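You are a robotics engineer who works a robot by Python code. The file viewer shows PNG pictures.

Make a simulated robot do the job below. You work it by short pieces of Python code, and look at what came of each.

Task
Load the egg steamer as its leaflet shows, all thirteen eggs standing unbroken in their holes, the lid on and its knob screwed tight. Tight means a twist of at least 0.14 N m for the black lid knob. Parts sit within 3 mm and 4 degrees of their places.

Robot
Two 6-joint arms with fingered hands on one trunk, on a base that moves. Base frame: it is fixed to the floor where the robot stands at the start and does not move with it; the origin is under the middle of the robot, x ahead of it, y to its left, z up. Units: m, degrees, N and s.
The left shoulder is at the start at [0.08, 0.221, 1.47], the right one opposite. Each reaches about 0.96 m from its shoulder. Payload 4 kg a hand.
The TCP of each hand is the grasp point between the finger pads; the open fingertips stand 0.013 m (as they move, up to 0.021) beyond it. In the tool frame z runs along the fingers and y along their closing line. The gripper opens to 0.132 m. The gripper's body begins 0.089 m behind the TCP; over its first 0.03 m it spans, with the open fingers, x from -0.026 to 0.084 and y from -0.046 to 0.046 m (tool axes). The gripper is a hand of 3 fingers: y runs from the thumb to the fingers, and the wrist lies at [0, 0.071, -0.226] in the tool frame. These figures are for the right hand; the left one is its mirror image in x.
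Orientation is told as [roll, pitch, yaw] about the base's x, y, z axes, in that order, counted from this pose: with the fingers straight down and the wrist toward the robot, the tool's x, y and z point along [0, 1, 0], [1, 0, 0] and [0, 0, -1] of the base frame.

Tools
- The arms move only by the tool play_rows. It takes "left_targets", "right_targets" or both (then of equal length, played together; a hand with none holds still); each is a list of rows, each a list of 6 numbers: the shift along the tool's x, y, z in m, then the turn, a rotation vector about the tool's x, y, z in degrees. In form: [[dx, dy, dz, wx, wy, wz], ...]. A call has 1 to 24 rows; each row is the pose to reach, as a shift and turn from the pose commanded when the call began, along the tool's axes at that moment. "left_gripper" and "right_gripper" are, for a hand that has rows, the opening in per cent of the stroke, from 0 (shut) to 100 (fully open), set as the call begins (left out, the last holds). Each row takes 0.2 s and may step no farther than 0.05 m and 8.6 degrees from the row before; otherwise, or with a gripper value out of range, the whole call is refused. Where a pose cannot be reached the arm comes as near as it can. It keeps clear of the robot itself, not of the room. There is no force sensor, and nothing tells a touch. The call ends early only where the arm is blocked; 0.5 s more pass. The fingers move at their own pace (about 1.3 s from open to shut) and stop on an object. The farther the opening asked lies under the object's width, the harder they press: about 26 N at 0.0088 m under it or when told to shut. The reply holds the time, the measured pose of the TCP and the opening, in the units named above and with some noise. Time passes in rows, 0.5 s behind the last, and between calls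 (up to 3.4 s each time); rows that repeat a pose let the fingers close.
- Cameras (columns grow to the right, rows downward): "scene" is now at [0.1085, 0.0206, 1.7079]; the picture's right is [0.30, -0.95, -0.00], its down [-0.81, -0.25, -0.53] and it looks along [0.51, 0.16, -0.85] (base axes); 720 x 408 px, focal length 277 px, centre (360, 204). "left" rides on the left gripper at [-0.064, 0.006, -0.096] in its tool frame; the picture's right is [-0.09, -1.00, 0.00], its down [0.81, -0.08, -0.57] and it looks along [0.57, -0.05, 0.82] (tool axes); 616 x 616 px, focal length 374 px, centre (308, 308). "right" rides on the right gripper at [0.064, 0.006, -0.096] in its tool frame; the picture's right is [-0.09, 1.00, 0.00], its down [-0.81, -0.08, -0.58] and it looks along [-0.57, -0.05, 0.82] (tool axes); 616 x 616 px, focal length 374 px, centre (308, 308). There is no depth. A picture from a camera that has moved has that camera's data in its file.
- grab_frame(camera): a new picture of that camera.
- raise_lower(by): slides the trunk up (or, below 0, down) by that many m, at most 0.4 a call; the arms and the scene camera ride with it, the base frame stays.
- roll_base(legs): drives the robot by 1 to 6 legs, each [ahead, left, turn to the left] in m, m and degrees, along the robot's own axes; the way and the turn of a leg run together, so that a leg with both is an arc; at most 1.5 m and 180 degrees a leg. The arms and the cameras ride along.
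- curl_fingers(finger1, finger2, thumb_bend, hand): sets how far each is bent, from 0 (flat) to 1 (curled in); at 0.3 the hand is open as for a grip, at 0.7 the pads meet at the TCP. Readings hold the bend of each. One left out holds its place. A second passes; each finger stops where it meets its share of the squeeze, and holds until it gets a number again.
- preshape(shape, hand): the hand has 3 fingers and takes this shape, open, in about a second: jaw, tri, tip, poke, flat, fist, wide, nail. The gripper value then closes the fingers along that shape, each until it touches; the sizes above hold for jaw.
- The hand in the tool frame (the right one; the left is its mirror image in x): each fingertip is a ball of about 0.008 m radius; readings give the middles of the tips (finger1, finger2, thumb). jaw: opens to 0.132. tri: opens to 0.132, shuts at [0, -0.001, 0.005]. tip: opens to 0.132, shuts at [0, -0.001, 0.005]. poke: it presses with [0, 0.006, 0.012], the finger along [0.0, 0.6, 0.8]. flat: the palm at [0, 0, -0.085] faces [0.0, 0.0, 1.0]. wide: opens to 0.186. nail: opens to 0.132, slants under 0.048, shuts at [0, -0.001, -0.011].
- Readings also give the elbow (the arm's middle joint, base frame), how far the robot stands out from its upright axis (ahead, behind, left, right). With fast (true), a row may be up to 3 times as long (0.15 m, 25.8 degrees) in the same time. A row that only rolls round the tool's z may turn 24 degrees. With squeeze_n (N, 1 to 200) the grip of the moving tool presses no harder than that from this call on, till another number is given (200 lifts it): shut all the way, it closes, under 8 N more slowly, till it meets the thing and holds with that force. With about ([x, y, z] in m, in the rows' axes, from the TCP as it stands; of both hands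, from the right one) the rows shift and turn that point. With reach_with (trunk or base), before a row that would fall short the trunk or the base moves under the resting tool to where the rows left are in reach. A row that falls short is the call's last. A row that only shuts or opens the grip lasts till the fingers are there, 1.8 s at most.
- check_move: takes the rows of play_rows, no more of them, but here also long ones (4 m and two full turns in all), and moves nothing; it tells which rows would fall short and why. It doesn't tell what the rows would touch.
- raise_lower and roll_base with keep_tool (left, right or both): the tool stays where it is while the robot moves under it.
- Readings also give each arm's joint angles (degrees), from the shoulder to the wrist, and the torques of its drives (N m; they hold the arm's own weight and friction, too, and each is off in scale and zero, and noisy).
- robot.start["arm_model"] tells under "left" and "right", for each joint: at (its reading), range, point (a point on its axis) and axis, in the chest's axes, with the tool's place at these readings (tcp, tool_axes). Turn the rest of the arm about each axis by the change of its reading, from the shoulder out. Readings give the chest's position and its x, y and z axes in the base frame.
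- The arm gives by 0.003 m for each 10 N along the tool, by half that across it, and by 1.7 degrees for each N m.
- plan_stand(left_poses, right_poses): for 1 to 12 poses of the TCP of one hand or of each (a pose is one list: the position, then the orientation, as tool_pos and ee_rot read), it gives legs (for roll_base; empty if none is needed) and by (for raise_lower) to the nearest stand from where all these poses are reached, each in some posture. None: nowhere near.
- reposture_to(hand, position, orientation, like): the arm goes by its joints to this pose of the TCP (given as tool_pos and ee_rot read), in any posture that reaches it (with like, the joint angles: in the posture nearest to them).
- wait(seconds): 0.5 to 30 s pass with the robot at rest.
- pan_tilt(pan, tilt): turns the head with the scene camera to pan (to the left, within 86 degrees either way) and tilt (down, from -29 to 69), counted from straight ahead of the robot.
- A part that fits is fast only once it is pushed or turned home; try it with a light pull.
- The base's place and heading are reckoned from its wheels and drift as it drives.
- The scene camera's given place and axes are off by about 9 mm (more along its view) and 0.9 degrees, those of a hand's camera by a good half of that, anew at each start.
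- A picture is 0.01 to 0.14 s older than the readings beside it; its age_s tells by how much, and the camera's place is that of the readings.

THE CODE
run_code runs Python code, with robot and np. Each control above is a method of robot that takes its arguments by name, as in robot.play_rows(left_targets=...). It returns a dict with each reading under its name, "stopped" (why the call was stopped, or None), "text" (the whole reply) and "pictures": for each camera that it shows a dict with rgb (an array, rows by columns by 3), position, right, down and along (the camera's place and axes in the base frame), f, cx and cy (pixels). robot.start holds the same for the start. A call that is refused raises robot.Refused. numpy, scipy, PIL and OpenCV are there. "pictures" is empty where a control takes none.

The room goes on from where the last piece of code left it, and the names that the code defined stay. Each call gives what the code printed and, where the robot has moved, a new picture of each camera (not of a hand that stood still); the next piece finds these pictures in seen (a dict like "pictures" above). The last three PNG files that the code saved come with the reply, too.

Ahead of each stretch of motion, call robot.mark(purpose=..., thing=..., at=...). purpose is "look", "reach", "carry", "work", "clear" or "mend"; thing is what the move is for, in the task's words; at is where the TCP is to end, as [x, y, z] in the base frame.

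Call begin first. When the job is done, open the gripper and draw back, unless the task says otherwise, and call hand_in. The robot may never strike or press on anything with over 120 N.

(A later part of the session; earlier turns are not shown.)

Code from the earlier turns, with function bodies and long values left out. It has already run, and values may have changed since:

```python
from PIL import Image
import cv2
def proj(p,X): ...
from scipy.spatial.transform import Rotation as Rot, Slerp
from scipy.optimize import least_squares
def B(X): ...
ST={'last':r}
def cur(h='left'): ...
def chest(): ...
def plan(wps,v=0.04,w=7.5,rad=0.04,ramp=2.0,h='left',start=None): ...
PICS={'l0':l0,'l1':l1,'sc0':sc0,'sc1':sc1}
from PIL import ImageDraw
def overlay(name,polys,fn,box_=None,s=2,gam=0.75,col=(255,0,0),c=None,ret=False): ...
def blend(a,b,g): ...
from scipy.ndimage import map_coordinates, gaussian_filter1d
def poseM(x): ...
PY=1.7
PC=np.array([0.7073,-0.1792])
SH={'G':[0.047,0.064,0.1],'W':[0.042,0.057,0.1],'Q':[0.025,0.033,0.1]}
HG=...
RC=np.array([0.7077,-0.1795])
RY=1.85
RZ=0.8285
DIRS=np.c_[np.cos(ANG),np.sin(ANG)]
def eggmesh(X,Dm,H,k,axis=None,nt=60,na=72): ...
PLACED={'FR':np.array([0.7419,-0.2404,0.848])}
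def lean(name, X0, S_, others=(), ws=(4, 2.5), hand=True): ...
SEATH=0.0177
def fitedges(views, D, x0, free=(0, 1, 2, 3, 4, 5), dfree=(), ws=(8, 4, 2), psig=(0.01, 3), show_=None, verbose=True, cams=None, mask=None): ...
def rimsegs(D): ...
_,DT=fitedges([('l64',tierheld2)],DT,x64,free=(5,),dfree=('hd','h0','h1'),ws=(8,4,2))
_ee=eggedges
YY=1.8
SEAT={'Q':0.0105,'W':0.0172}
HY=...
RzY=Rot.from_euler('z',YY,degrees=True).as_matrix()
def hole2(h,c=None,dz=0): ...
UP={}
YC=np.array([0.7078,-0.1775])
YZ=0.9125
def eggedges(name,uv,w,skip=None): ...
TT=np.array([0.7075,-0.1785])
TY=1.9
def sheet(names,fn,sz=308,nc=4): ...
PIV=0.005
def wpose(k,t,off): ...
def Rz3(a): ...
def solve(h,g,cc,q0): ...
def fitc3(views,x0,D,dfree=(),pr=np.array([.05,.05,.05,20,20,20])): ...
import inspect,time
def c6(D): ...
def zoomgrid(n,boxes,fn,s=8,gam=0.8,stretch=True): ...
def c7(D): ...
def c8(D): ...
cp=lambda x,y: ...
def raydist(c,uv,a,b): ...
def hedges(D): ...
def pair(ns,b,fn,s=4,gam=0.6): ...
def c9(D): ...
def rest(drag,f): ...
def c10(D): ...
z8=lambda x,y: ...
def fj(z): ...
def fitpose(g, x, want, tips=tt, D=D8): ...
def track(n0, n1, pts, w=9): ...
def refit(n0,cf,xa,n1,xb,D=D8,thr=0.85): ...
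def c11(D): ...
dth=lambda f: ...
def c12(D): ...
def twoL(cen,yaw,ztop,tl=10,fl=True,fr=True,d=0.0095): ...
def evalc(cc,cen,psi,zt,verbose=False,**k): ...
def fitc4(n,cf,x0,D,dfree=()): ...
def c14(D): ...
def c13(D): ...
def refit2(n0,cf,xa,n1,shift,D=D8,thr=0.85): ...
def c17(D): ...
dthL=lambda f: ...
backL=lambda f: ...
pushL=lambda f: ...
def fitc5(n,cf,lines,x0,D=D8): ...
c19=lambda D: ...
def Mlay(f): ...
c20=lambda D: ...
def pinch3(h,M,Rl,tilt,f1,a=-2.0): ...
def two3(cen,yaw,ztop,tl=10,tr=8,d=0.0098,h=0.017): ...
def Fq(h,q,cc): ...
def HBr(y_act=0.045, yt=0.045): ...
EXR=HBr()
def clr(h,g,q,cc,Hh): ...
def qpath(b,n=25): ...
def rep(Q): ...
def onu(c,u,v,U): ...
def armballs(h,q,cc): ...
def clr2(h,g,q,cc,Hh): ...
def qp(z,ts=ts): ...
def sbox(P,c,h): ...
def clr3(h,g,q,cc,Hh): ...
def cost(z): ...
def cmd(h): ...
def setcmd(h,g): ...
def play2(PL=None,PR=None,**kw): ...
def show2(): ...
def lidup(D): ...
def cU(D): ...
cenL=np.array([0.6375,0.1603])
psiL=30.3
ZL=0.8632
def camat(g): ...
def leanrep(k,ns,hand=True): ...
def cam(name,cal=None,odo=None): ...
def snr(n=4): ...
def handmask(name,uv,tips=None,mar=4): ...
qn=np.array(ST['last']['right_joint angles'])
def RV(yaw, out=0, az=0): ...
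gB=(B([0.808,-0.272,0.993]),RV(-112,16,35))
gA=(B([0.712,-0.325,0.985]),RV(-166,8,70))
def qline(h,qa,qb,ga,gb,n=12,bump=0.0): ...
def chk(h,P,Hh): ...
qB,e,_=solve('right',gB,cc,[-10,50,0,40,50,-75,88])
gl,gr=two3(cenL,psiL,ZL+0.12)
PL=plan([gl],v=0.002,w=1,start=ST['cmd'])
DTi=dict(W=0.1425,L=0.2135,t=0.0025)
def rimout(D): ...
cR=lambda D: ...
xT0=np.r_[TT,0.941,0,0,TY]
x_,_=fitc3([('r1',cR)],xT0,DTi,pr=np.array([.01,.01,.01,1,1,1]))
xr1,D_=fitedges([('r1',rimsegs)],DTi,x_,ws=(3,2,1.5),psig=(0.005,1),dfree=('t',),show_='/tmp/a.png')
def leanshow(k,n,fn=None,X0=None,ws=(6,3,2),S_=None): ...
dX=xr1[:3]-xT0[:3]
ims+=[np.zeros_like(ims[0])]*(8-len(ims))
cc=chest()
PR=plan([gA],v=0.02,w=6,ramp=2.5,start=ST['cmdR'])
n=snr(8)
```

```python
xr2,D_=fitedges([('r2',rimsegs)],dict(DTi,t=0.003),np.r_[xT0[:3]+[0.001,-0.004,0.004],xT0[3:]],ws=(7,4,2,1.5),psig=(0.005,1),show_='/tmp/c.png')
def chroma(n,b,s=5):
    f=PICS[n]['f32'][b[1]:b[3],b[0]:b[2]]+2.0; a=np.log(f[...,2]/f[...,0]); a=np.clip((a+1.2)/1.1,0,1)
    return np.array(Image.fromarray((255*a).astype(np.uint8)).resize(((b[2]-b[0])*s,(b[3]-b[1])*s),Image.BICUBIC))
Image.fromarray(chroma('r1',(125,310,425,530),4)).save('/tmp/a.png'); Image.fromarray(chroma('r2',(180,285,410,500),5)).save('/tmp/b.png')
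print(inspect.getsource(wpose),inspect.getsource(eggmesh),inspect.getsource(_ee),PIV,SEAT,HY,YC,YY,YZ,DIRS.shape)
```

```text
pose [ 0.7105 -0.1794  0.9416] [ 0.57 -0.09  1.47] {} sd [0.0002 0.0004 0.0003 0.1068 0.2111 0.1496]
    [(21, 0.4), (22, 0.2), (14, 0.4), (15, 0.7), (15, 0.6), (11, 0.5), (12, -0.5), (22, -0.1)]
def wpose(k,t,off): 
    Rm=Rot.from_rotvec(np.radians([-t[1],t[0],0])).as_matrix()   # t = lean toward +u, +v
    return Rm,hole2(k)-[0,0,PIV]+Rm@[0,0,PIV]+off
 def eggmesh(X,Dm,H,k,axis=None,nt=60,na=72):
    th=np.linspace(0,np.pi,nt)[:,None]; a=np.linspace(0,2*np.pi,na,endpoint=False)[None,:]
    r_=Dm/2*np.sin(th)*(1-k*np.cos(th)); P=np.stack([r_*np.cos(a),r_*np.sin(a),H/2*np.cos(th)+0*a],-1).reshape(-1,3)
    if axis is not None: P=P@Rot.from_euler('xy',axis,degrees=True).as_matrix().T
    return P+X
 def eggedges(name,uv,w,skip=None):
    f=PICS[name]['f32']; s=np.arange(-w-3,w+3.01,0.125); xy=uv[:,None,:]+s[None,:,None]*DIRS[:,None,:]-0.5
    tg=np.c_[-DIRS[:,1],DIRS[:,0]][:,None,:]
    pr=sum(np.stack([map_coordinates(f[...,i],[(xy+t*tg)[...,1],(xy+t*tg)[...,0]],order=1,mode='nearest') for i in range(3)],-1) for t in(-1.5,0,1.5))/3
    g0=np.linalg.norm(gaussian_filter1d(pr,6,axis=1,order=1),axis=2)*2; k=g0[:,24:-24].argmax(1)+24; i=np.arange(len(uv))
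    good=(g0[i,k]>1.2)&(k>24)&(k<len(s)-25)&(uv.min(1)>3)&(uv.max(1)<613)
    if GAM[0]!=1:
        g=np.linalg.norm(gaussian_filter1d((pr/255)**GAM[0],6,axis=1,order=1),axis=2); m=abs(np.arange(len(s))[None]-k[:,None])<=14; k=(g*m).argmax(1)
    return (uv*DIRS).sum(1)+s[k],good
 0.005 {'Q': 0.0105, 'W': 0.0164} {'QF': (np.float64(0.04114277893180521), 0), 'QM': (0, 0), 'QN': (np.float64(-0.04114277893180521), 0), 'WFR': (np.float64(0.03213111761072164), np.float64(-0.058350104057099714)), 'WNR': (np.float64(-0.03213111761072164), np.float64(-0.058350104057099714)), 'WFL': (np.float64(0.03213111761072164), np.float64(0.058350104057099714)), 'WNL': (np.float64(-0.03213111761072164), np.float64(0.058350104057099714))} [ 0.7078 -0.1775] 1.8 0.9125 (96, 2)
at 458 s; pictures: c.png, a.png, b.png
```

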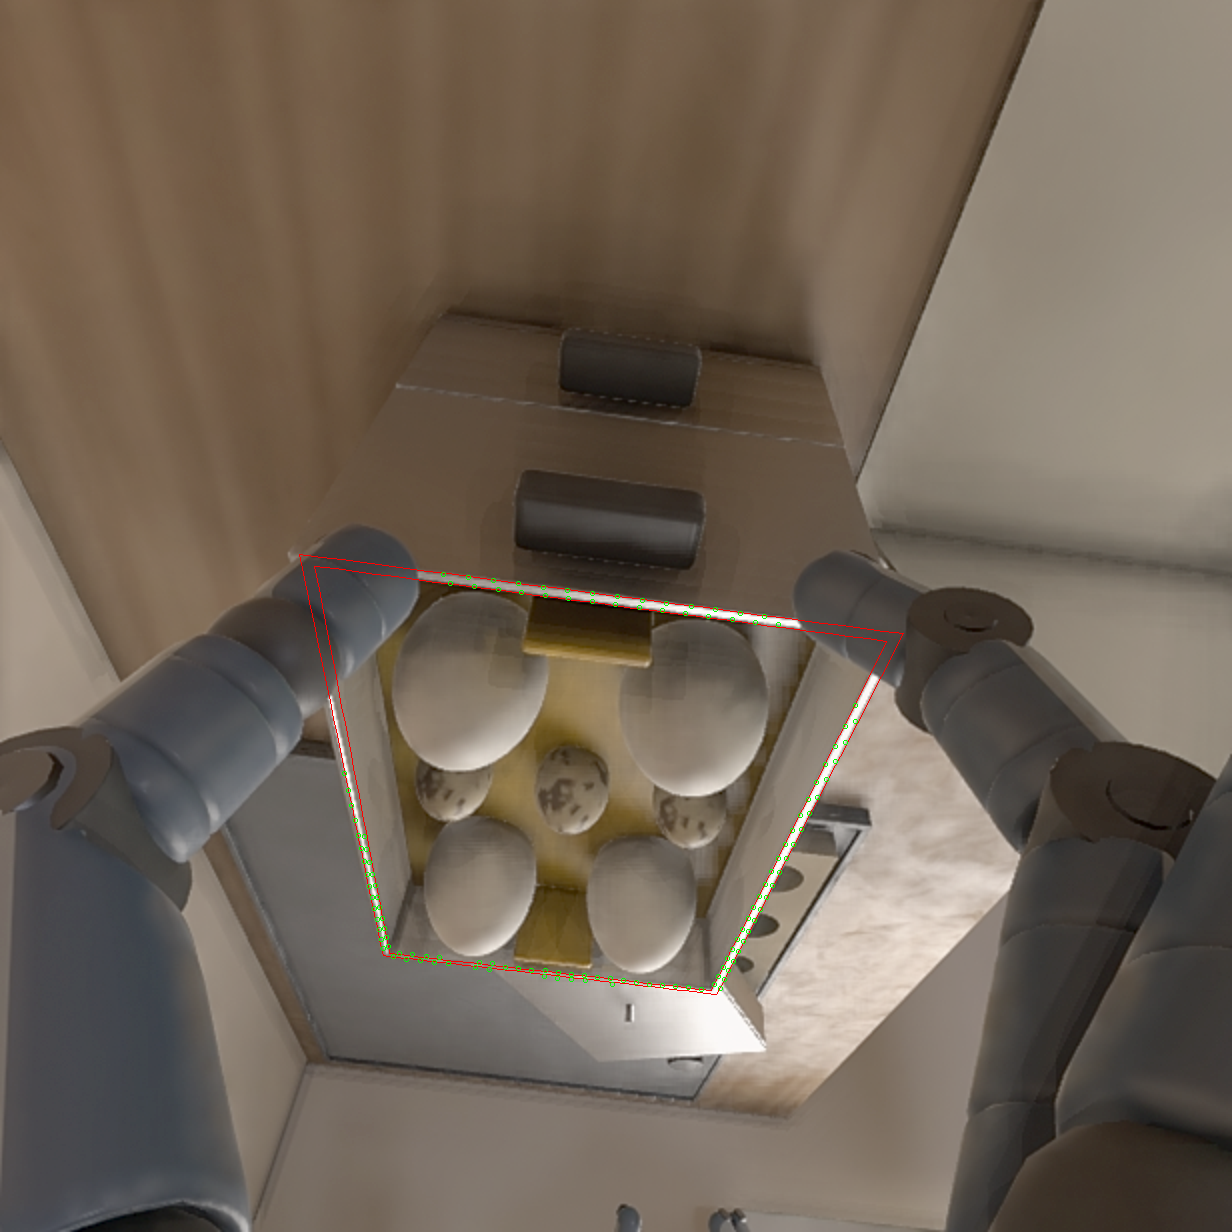

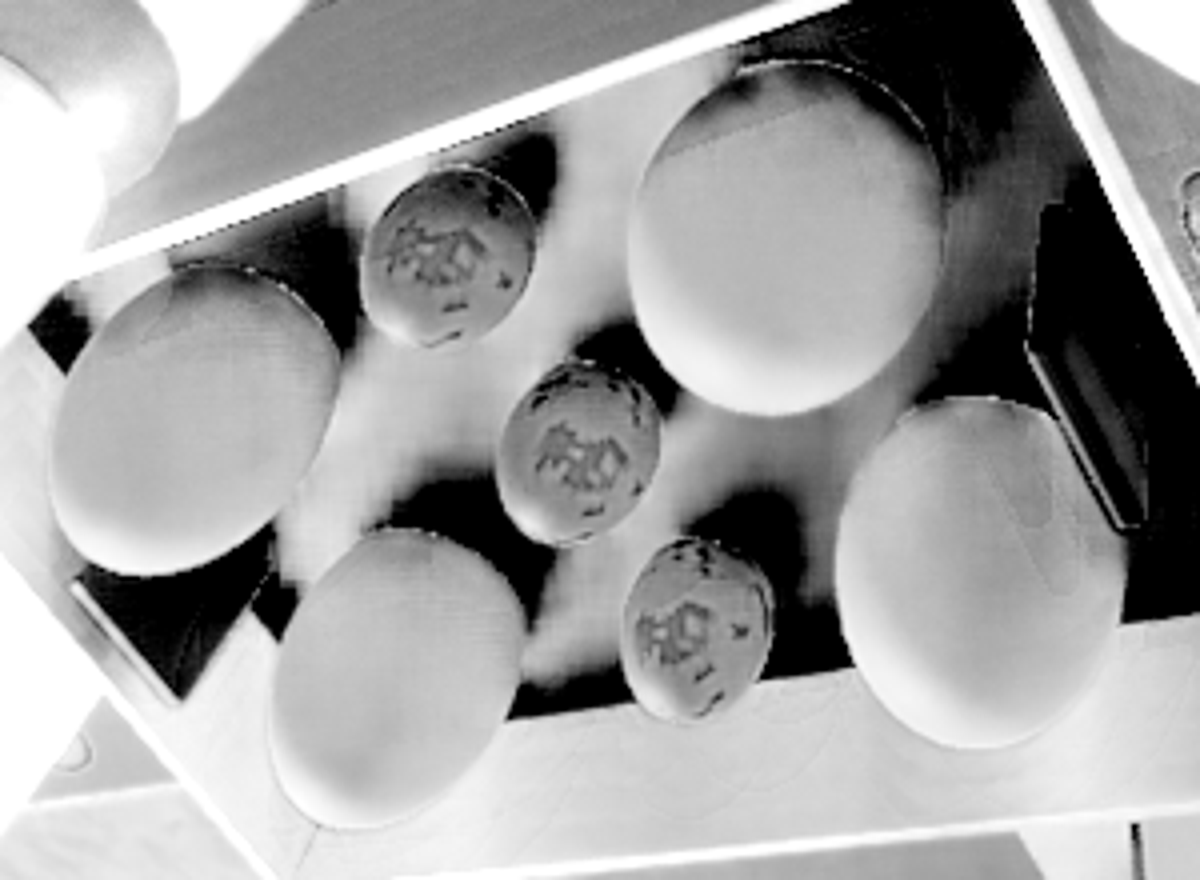

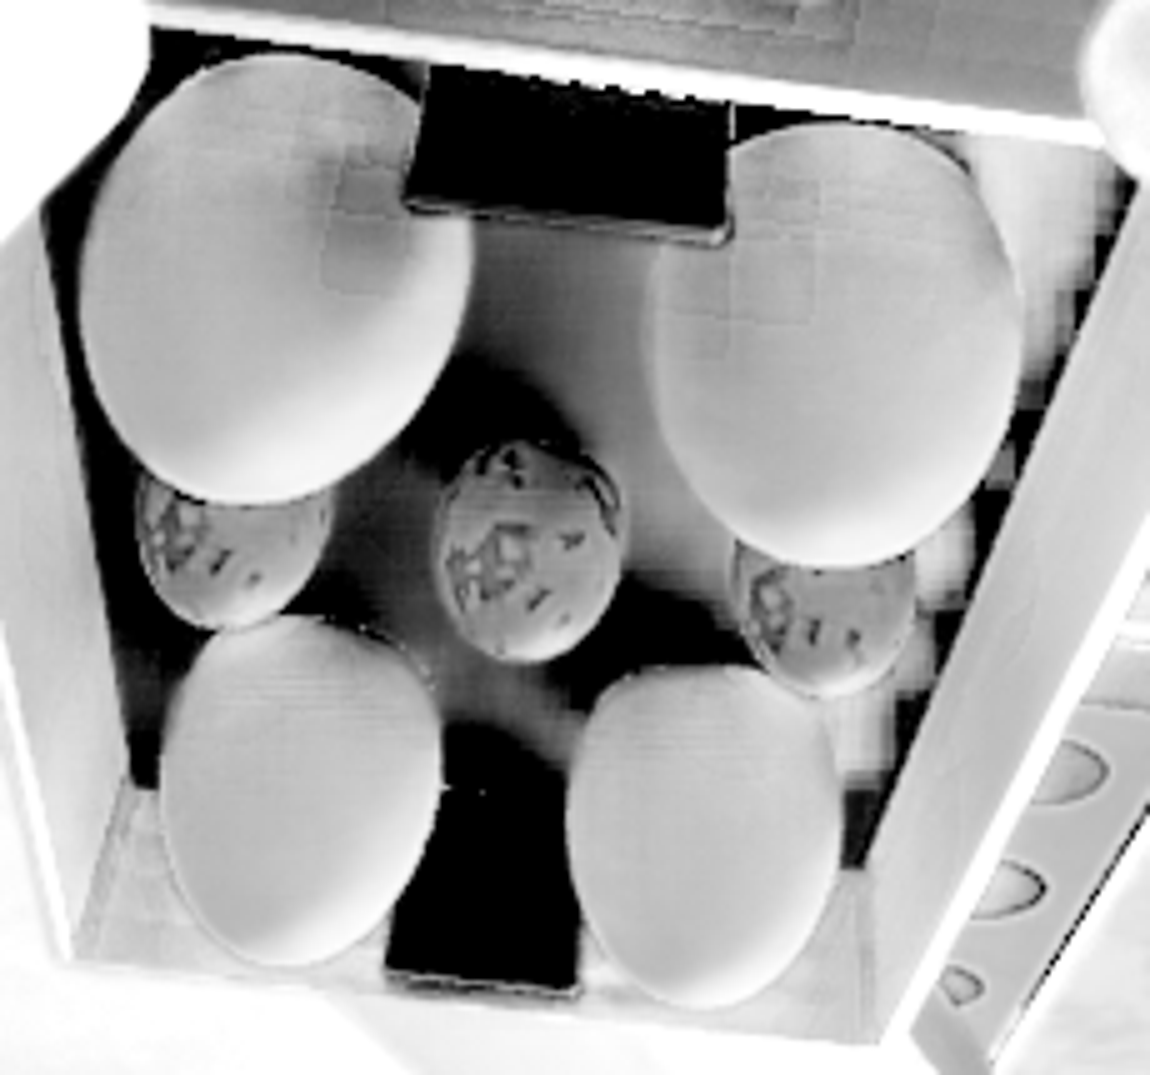

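```python
def emesh(S_,nt=40,na=48): return eggmesh(np.zeros(3),*S_,nt=nt,na=na).reshape(nt,na,3)
PV_={'W':0.005,'Q':0.003}
def eggpts(k,t,rack,Mh,dz=0):
    Rm=Rot.from_rotvec(np.radians([-t[1],t[0],0])).as_matrix(); pv=PV_[k[0]]
    X=np.r_[YC+rack[:2],YZ+rack[2]+SEAT[k[0]]+dz]+Rz3(YY+rack[3])@np.r_[HY[k],0]
    P=(Mh+[0,0,pv])@Rm.T+X-[0,0,pv]; zc=YZ+rack[2]
    z=P[...,2]; i=(z>zc).sum(0).clip(1,len(P)-1); j=np.arange(P.shape[1]); a,b=P[i-1,j],P[i,j]; cut=a+(b-a)*((a[:,2]-zc)/(a[:,2]-b[:,2]))[:,None]
    P=np.where((z>zc)[...,None],P,cut[None]); return P.reshape(-1,3)
def camadj(c,y):
    # turn about the steamer's centre, then shift
    R=Rot.from_rotvec(np.radians(y[3:])).as_matrix(); o=np.r_[TT,0.93]
    return dict(c,position=o+R@(c['position']-o)+y[:3],right=R@c['right'],down=R@c['down'],along=R@c['along'])
def hull(c,P):
    uv=proj(c,P); d=uv@DIRS.T; i=d.argmax(0); return uv[i],d.max(0),P[i]
def feat(n):
    p=PICS[n]
    if 'ft' not in p: f=p['f32']+3.0; p['ft']=np.stack([np.log(f[...,2]/f[...,0])*0.8,np.log(f.mean(2))*1.2],-1)
    return p['ft']
def edges2(n,uv,w,thr=0.022):
    f=feat(n); s=np.arange(-w-3,w+3.01,0.125); xy=uv[:,None,:]+s[None,:,None]*DIRS[:,None,:]-0.5; tg=np.c_[-DIRS[:,1],DIRS[:,0]][:,None,:]
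    pr=sum(np.stack([map_coordinates(f[...,i],[(xy+t*tg)[...,1],(xy+t*tg)[...,0]],order=1,mode='nearest') for i in range(2)],-1) for t in(-1.5,0,1.5))/3
    g=np.linalg.norm(gaussian_filter1d(pr,6,axis=1,order=1),axis=2)*8; k=g[:,24:-24].argmax(1)+24; i=np.arange(len(uv))
    # refine in plain colour, where a step's middle is not skewed
    F=PICS[n]['f32']; pr=sum(np.stack([map_coordinates(F[...,c_],[(xy+t*tg)[...,1],(xy+t*tg)[...,0]],order=1,mode='nearest') for c_ in range(3)],-1) for t in(-1.5,0,1.5))/3
    g2=np.linalg.norm(gaussian_filter1d(pr,6,axis=1,order=1),axis=2); m=abs(np.arange(len(s))[None]-k[:,None])<=8; k2=(g2*m).argmax(1)
    return (uv*DIRS).sum(1)+s[k2],(g[i,k]>thr)&(k>24)&(k<len(s)-25)&(abs(k2-k)<8)&(uv.min(1)>3)&(uv.max(1)<613)
def occluded(c,P3,rack,n):
    # by the tier's walls and the rack's tabs
    o=c['position']; d=P3-o; t=(0.941-o[2])/d[:,2]; X=(o+d*t[:,None]-np.r_[TT,0])@RzY; bad=(t<1)&((abs(X[:,0])>0.066)|(abs(X[:,1])>0.1015))
    ts=np.linspace(0.6,1,60); Y=(o+d[:,None]*ts[None,:,None]-np.r_[TT,0])@RzY
    return bad|((abs(Y[...,0])<0.0185)&(abs(abs(Y[...,1])-0.0925)<0.006)&(Y[...,2]<0.9445)).any(1)
def jointfit(names,keys,Y0={},T0={},ws=(5,3,2,1.5),extra={},showfn=None,shape=False):
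    C0={n:cam(n) for n in names}; nk,nn=len(keys),len(names)
    z=np.r_[np.concatenate([T0.get(k,(0,0)) for k in keys]),np.zeros(4),np.concatenate([np.r_[Y0.get(n,np.zeros(6)),0] for n in names]),np.zeros(4)].astype(float); z0=z.copy()
    def un(z):
        sh=z[-4:]; return {k:z[2*i:2*i+2] for i,k in enumerate(keys)},z[2*nk:2*nk+4],{n:z[2*nk+4+7*i:2*nk+11+7*i] for i,n in enumerate(names)},{'W':emesh(np.array(SH['W'],float)+[sh[0],sh[1],sh[2]]),'Q':emesh(SH['Q'],30,36)},sh[3]
    for w in ws:
        t,rack,Y,Mh,dq=un(z); E=[]; PP={k:eggpts(k,t.get(k,(0,0)),rack,Mh[k[0]],dq*(k[0]=='Q')) for k in UP}
        for n in names:
            c=camadj(C0[n],Y[n][:6]); Hs={k:hull(c,PP[k]) for k in UP if ((PP[k]-c['position'])@c['along']).min()>0.03}
            for k in keys:
                if k not in Hs: continue
                uv,hh,P3=Hs[k]; h,g=edges2(n,uv,w); g&=~handmask(n,uv)&~occluded(c,P3,rack,n)
                if n in extra: g&=~extra[n](uv)
                for j in Hs:
                    if j!=k and np.linalg.norm(hole2(j)-c['position'])<np.linalg.norm(hole2(k)-c['position']): g&=~((uv@DIRS.T)<Hs[j][1]+2.5).all(1)
                if g.sum()>14: E.append((n,k,h,g))
        sig=np.r_[[15]*(2*nk),[0.002,0.002,0.002,0.5],np.concatenate([([0.001]*3+[0.25]*3 if n in Y0 else [0.003]*3+[0.4]*3)+[0.4] for n in names]),[0.0003,0.0005,0.01,0.001]]
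        def f(z,split=False):
            t,rack,Y,Mh,dq=un(z); PP={k:eggpts(k,t[k],rack,Mh[k[0]],dq*(k[0]=='Q')) for k in keys}; Cs={n:camadj(C0[n],Y[n][:6]) for n in names}
            rr=[((proj(Cs[n],PP[k])@DIRS[g].T).max(0)+Y[n][6]-h[g]) for n,k,h,g in E]
            return rr if split else np.r_[np.concatenate(rr),(z-z0)/sig*0.6]
        s=least_squares(f,z,x_scale=sig,loss='cauchy',f_scale=max(w/4,0.4),max_nfev=7); z=s.x
    t,rack,Y,Mh,dq=un(z); sd=0.6*np.sqrt(np.diag(np.linalg.inv(s.jac.T@s.jac)))
    for i,k in enumerate(keys): print(k,'lean (u,v)',t[k].round(1),'+-',sd[2*i:2*i+2].round(1),'total',np.linalg.norm(t[k]).round(1),[(n,int(g.sum()),round(float(np.median(abs(r_))),2)) for (n,k_,h,g),r_ in zip(E,f(z,True)) if k_==k])
    print('rack',(rack[:3]*1000).round(1),rack[3].round(2),'shape',z[-4:].round(4),{n:np.r_[Y[n][:3]*1000,Y[n][3:]].round(1).tolist() for n in names})
    if showfn:
        for n,fn in showfn.items():
            c=camadj(C0[n],Y[n][:6]); al=np.vstack([hull(c,eggpts(k,t[k],rack,Mh[k[0]],dq*(k[0]=='Q')))[0] for n_,k,h,g in E if n_==n]); bx=tuple(np.r_[al.min(0)-10,al.max(0)+10].astype(int)); s_=min(1200/(bx[2]-bx[0]),1200/(bx[3]-bx[1]))
            im=overlay(n,[],None,box_=bx,s=s_,gam=0.6,ret=True); d=ImageDraw.Draw(im)
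            for n_,k,h,g in E:
                if n_!=n: continue
                uv,hh,_=hull(c,eggpts(k,t[k],rack,Mh[k[0]],dq*(k[0]=='Q'))); d.line([tuple(a) for a in (np.r_[uv,uv[:1]]-bx[:2])*s_],fill=(255,0,0))
                for a in ((uv+DIRS*(h-hh)[:,None]-bx[:2])*s_)[g]: d.ellipse([a[0]-2,a[1]-2,a[0]+2,a[1]+2],outline=(0,255,0))
            im.save(fn)
    return t,rack,Y
def y_from(x):
    o,R=poseM(x); Rt=Rz3(TY)@R.T; c0=np.r_[TT,0.93]; return np.r_[np.r_[TT,0.941]-(c0+Rt@(o-c0)),np.degrees(Rot.from_matrix(Rt).as_rotvec())]
Y0={'r1':y_from(xr1),'r2':y_from(xr2)}; t0=time.time()
tj,rk,Yj=jointfit(['r1','r2'],list(UP),Y0,showfn={'r1':'/tmp/a.png','r2':'/tmp/b.png'}); print(time.time()-t0)
```

```text
QF lean (u,v) [2.  3.7] +- [1.5 1.8] total 4.2 [('r1', 84, 0.37), ('r2', 49, 0.31)]
QM lean (u,v) [1.7 2.6] +- [1.4 1.6] total 3.1 [('r1', 91, 0.25), ('r2', 83, 0.29)]
QN lean (u,v) [-0.2  2.7] +- [1.3 1.7] total 2.7 [('r1', 77, 0.22), ('r2', 51, 0.22)]
WFR lean (u,v) [1.5 2.7] +- [0.6 0.8] total 3.1 [('r1', 92, 0.21), ('r2', 62, 0.1)]
WNR lean (u,v) [3.3 0.9] +- [0.6 0.7] total 3.4 [('r1', 76, 0.13), ('r2', 70, 0.16)]
WFL lean (u,v) [-4.9  1.6] +- [0.6 1. ] total 5.1 [('r1', 70, 0.12), ('r2', 82, 0.13)]
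WNL lean (u,v) [ 2.3 -2. ] +- [0.6 0.9] total 3.0 [('r1', 86, 0.13), ('r2', 76, 0.14)]
rack [-0.2  0.4 -1.1] 0.57 shape [-0.0001  0.0029 -0.0498 -0.0003] {'r1': [-4.0, -0.2, -1.5, -0.1, 0.2, 0.2, -0.1], 'r2': [-4.5, 3.0, -0.6, -0.1, 0.1, 0.2, -0.1]}
9.94512128829956
at 458 s; pictures: a.png, b.png
```

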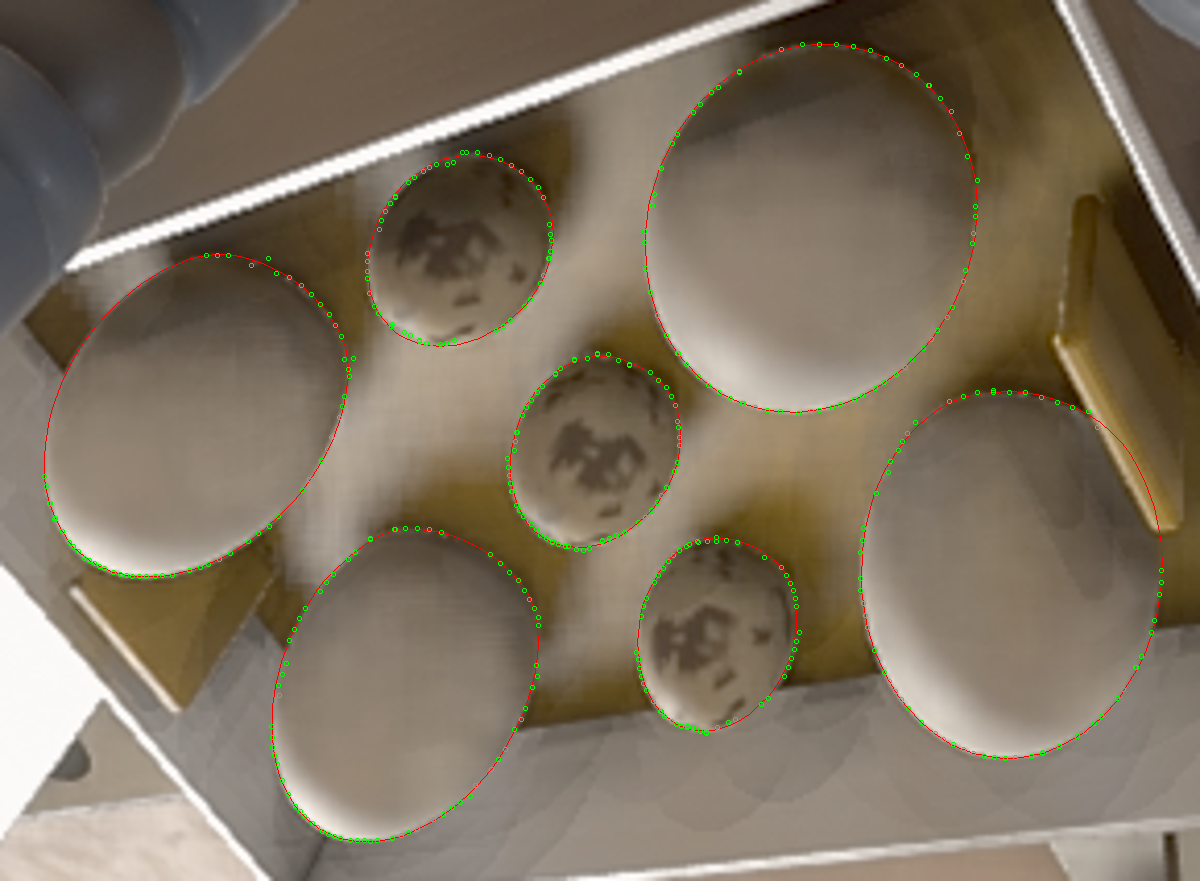

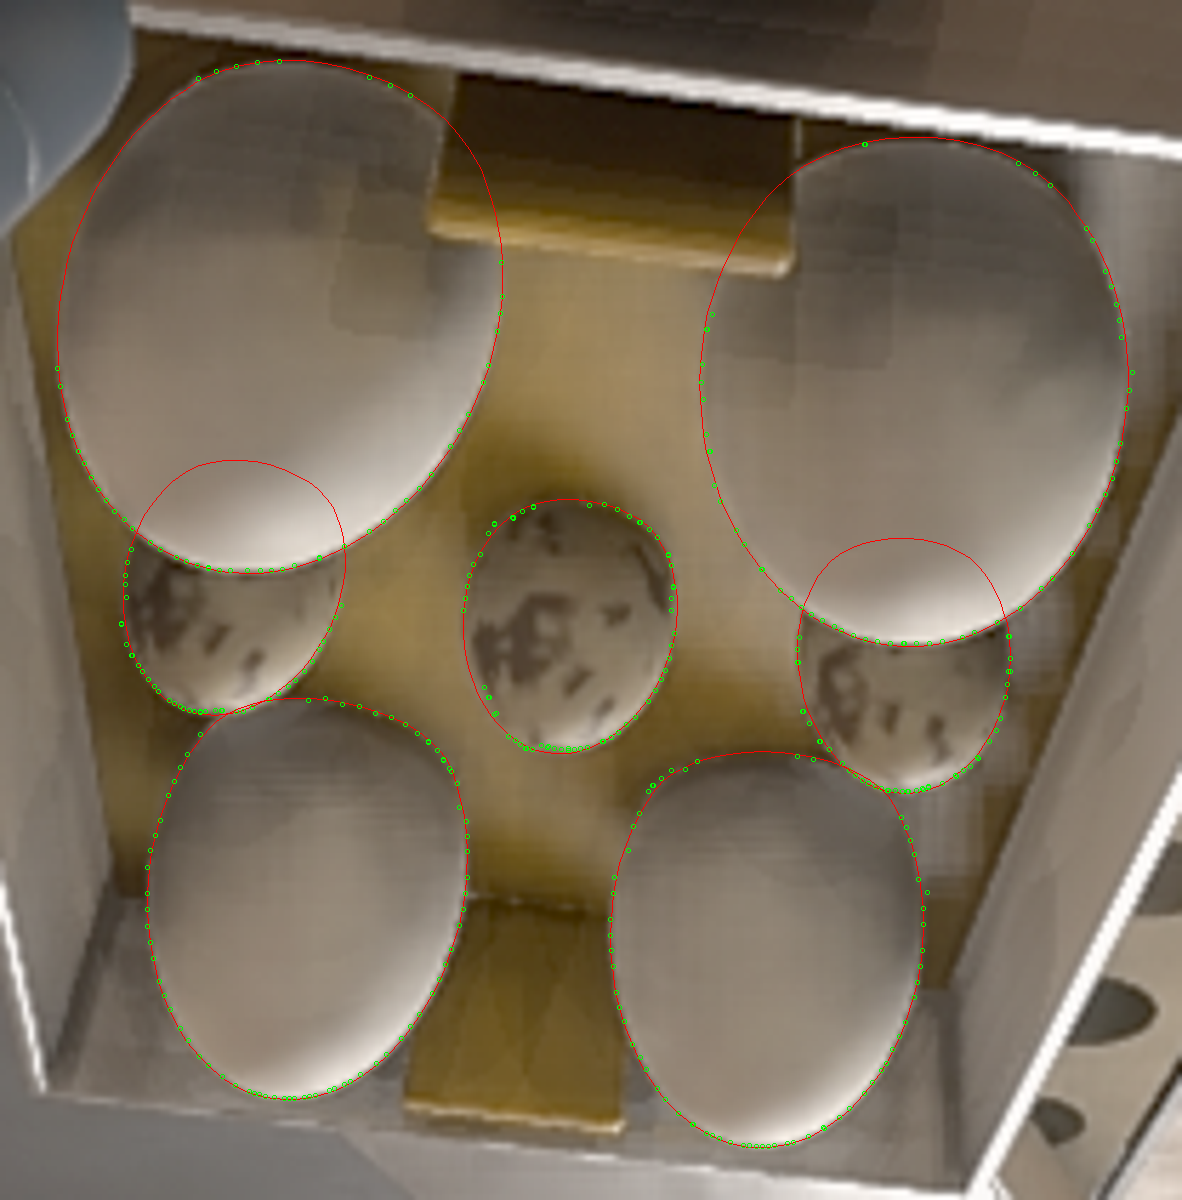

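```python
sheet(['l148','l149','l150','l155','l156','l157','l158','l159','l160','l163','l166','l167','l169','l186','l191','l193'],'/tmp/a.png',sz=330)
```

```text
at 458 s; pictures: a.png
```

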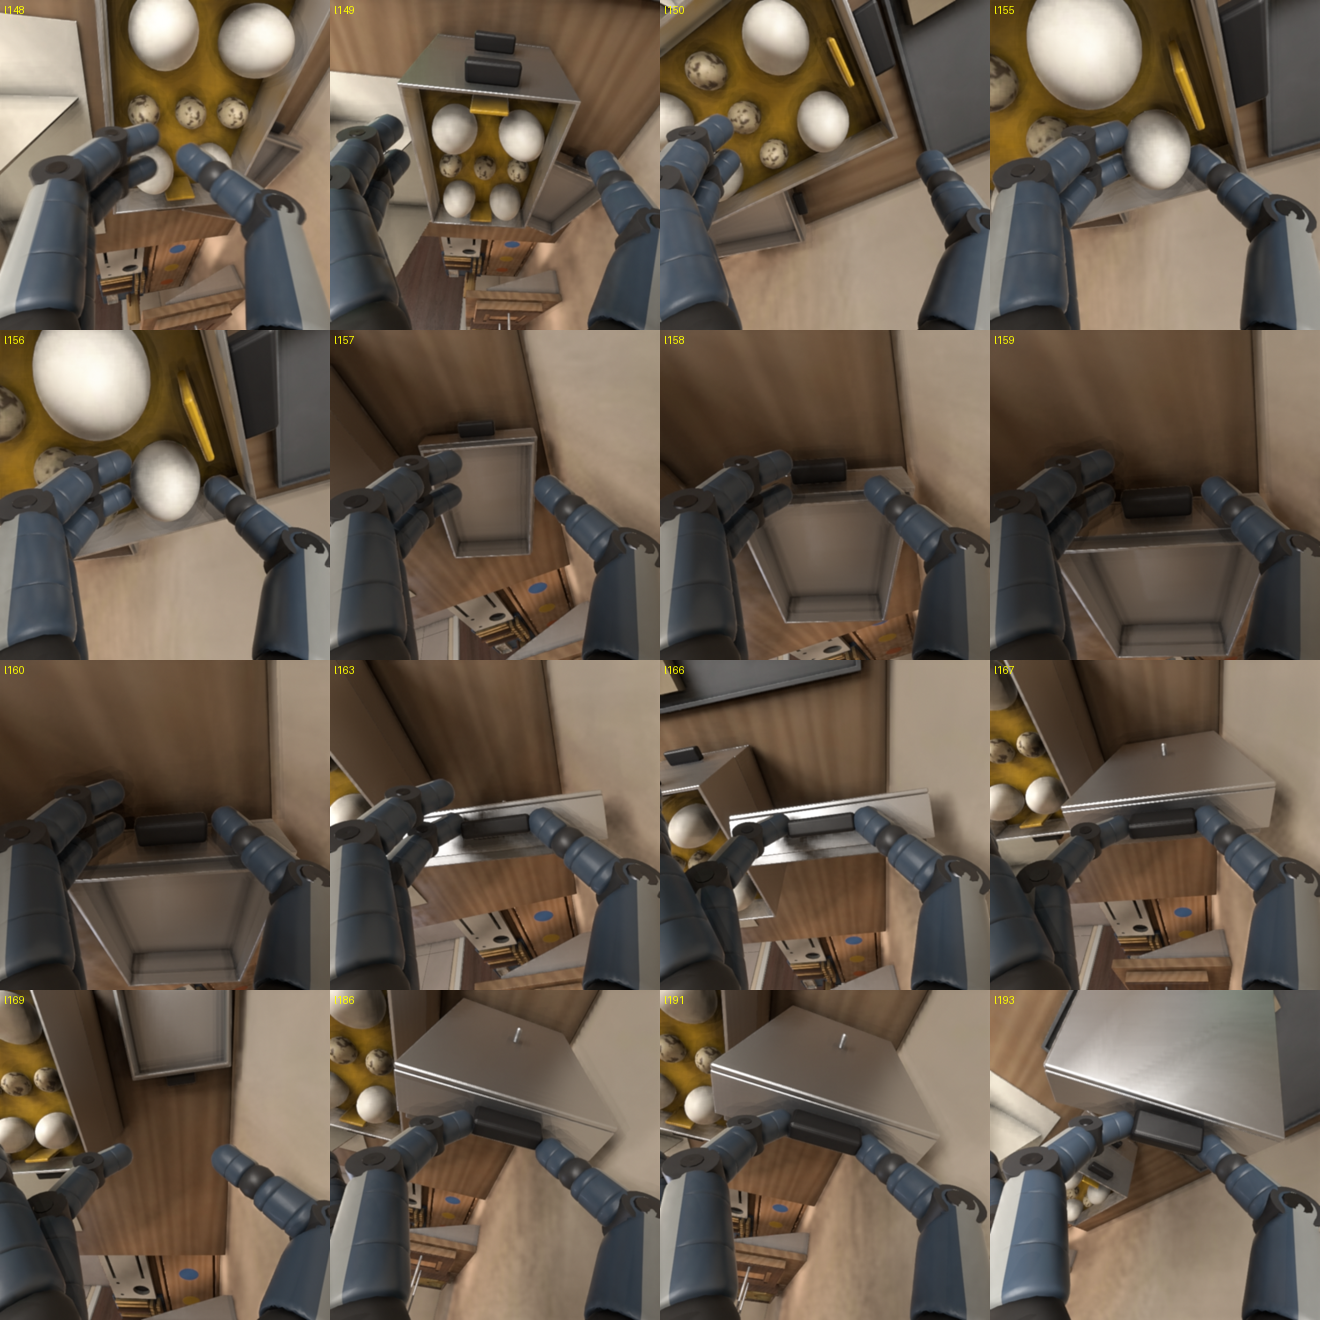

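```python
src=inspect.getsource(jointfit).replace("showfn=None,shape=False):","showfn=None,skip=(),ssig=(0.0005,0.002,0.04,0.001)):").replace("if k not in Hs: continue","if k not in Hs or (n,k) in skip: continue").replace("[0.0003,0.0005,0.01,0.001]]","ssig]").replace("def jointfit","def jointfit2")
exec(src)
def polymask(P): 
    from matplotlib.path import Path
    return lambda uv: Path(P).contains_points(uv)
try: import matplotlib; okm=True
except Exception: okm=False
def polymask(P): return lambda uv: np.array([cv2.pointPolygonTest(np.array(P,np.float32),(float(a),float(b)),False)>=0 for a,b in uv])
extra={'l186':polymask([(112,130),(250,5),(600,5),(600,330),(120,235)]),'l191':polymask([(88,132),(248,20),(600,20),(600,330),(96,238)]),'l167':polymask([(128,272),(250,150),(600,150),(600,330),(135,312)])}
names=['r1','r2','l148','l149','l150','l156','l167','l169','l186','l191']; skip={(n,'WFL') for n in ('l148','l149','l150')}|{('l149','QF')}
t0=time.time(); tj2,rk2,Yj2=jointfit2(names,list(UP),Y0,T0=tj,extra=extra,skip=skip,ws=(6,3,2,1.5),showfn={'l149':'/tmp/a.png','l156':'/tmp/b.png','l169':'/tmp/c.png'}); print(time.time()-t0)
```

```text
QF lean (u,v) [-1.5  1.4] +- [0.6 0.6] total 2.1 [('r1', 82, 0.41), ('r2', 49, 0.23), ('l148', 72, 0.46), ('l150', 82, 0.24), ('l167', 57, 0.14), ('l169', 63, 0.14), ('l186', 57, 0.24), ('l191', 54, 0.23)]
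QM lean (u,v) [2.4 0.7] +- [0.5 0.6] total 2.5 [('r1', 93, 0.36), ('r2', 81, 0.24), ('l148', 79, 0.28), ('l149', 82, 0.18), ('l150', 55, 0.13), ('l156', 40, 0.18), ('l167', 49, 0.38), ('l169', 74, 0.26), ('l186', 60, 0.19), ('l191', 52, 0.27)]
QN lean (u,v) [-0.1 -0.6] +- [0.7 0.8] total 0.6 [('r1', 75, 0.25), ('r2', 50, 0.19), ('l148', 56, 0.28), ('l149', 66, 0.36), ('l150', 82, 0.29), ('l156', 33, 0.27)]
WFR lean (u,v) [1.3 2.5] +- [0.3 0.3] total 2.8 [('r1', 91, 0.22), ('r2', 55, 0.14), ('l148', 23, 0.11), ('l149', 95, 0.08), ('l167', 61, 0.02), ('l169', 72, 0.12), ('l186', 73, 0.08), ('l191', 63, 0.09)]
WNR lean (u,v) [3.3 1.4] +- [0.3 0.4] total 3.6 [('r1', 75, 0.12), ('r2', 68, 0.2), ('l148', 47, 0.12), ('l149', 95, 0.2), ('l150', 27, 0.22), ('l167', 51, 0.13), ('l169', 44, 0.12), ('l186', 34, 0.23), ('l191', 31, 0.15)]
WFL lean (u,v) [-4.9  1.7] +- [0.3 0.4] total 5.1 [('r1', 69, 0.11), ('r2', 82, 0.1), ('l156', 75, 0.19), ('l167', 26, 0.11), ('l169', 37, 0.11), ('l186', 43, 0.08), ('l191', 40, 0.1)]
WNL lean (u,v) [ 2.2 -0.7] +- [0.3 0.3] total 2.3 [('r1', 88, 0.12), ('r2', 73, 0.18), ('l148', 66, 0.11), ('l149', 87, 0.16), ('l150', 81, 0.1), ('l156', 66, 0.12)]
rack [-0.3 -0.7 -1.1] 0.48 shape [-0.0003  0.0025 -0.0413 -0.0001] {'r1': [-4.3, -1.1, -1.8, 0.0, 0.2, 0.0, 0.0], 'r2': [-4.6, 2.1, -0.8, -0.0, 0.2, 0.1, -0.0], 'l148': [-0.2, -0.3, 1.1, -0.0, 0.3, 0.0, 0.2], 'l149': [-0.1, 0.8, -0.3, -0.1, 0.3, -0.0, 0.2], 'l150': [0.7, 0.5, -0.1, -0.3, 0.3, 0.0, 0.1], 'l156': [0.2, 1.0, -0.0, 0.2, 0.2, -0.1, 0.3], 'l167': [1.4, -0.4, 0.2, -0.1, 0.0, 0.2, 0.4], 'l169': [0.3, -1.3, 0.2, -0.1, 0.2, 0.2, 0.4], 'l186': [0.5, 0.6, 1.0, 0.0, 0.3, 0.1, 0.4], 'l191': [-0.2, 0.6, -0.1, 0.0, 0.4, 0.1, 0.4]}
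53.21449589729309
at 458 s; pictures: a.png, b.png, c.png
```

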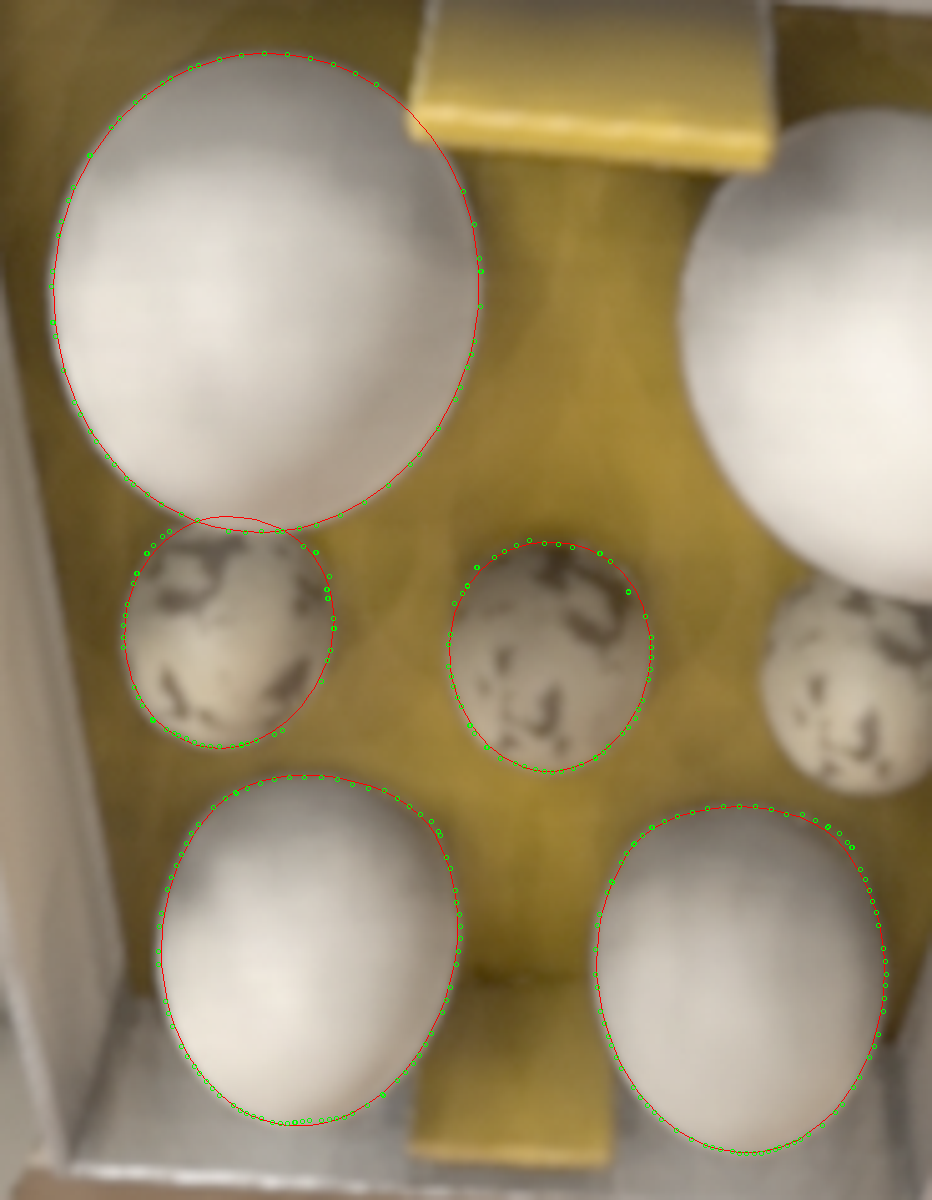

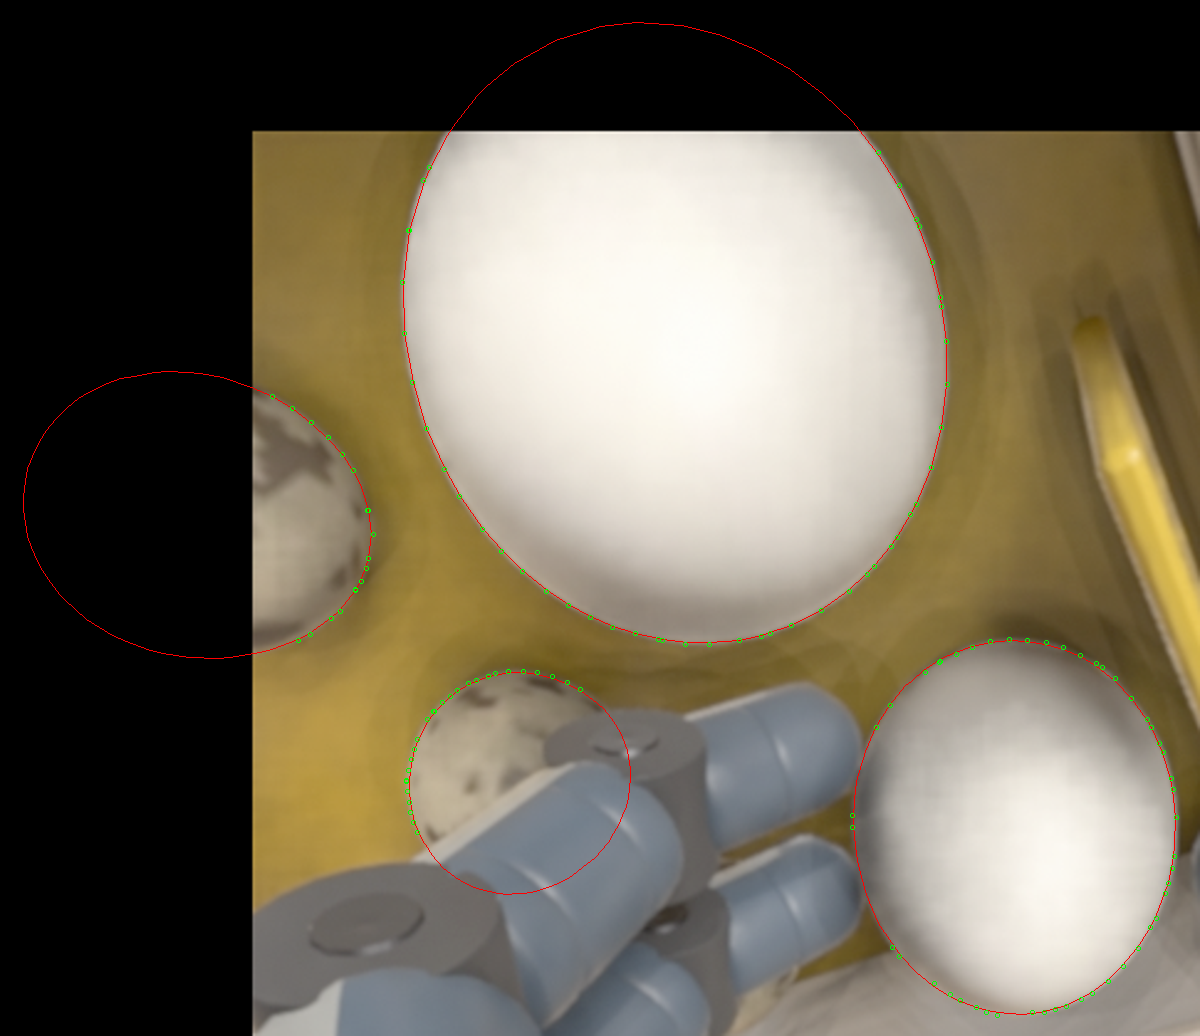

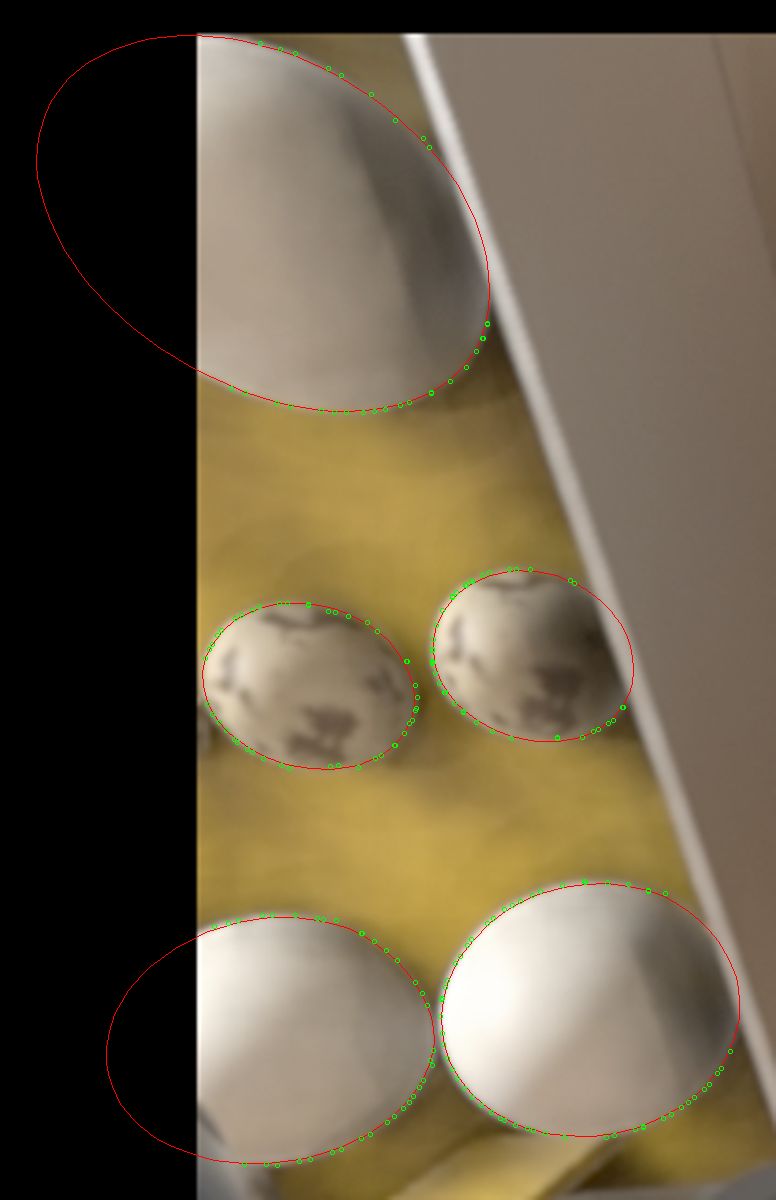

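```python
print('HG',HG,'\nRC',RC,RY,RZ,'SEATH',SEATH,'\nPLACED',PLACED,'PC',PC,PY)
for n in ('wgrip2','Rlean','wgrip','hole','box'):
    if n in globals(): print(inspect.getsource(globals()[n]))
ns=['l%d'%i for i in range(28,76) if 'l%d'%i in PICS]; sheet(ns[:24],'/tmp/a.png',sz=230,nc=6); sheet(ns[24:],'/tmp/b.png',sz=230,nc=6)
```

```text
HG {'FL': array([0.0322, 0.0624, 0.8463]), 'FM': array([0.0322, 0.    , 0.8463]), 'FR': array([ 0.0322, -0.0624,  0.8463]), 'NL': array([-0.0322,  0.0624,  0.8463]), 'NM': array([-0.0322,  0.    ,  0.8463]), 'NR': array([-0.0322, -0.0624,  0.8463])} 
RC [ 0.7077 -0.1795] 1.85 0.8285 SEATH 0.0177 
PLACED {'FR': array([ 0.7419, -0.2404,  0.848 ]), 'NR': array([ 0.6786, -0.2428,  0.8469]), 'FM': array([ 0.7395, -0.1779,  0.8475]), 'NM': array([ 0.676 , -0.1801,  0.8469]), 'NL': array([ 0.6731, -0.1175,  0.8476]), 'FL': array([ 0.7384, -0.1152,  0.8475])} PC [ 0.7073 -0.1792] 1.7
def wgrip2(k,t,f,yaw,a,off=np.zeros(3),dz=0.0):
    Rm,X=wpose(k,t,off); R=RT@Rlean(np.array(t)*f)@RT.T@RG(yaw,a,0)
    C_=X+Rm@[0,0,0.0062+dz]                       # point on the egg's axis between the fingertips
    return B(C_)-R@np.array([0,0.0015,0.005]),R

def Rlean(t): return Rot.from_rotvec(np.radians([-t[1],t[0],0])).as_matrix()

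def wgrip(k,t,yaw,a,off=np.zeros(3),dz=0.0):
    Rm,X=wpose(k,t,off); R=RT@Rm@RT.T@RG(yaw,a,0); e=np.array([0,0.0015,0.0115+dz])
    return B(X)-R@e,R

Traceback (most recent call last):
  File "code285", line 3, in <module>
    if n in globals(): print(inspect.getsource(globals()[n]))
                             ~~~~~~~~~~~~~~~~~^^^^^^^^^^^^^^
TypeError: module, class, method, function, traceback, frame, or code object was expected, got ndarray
at 458 s; pictures: none, as the robot has not moved
```

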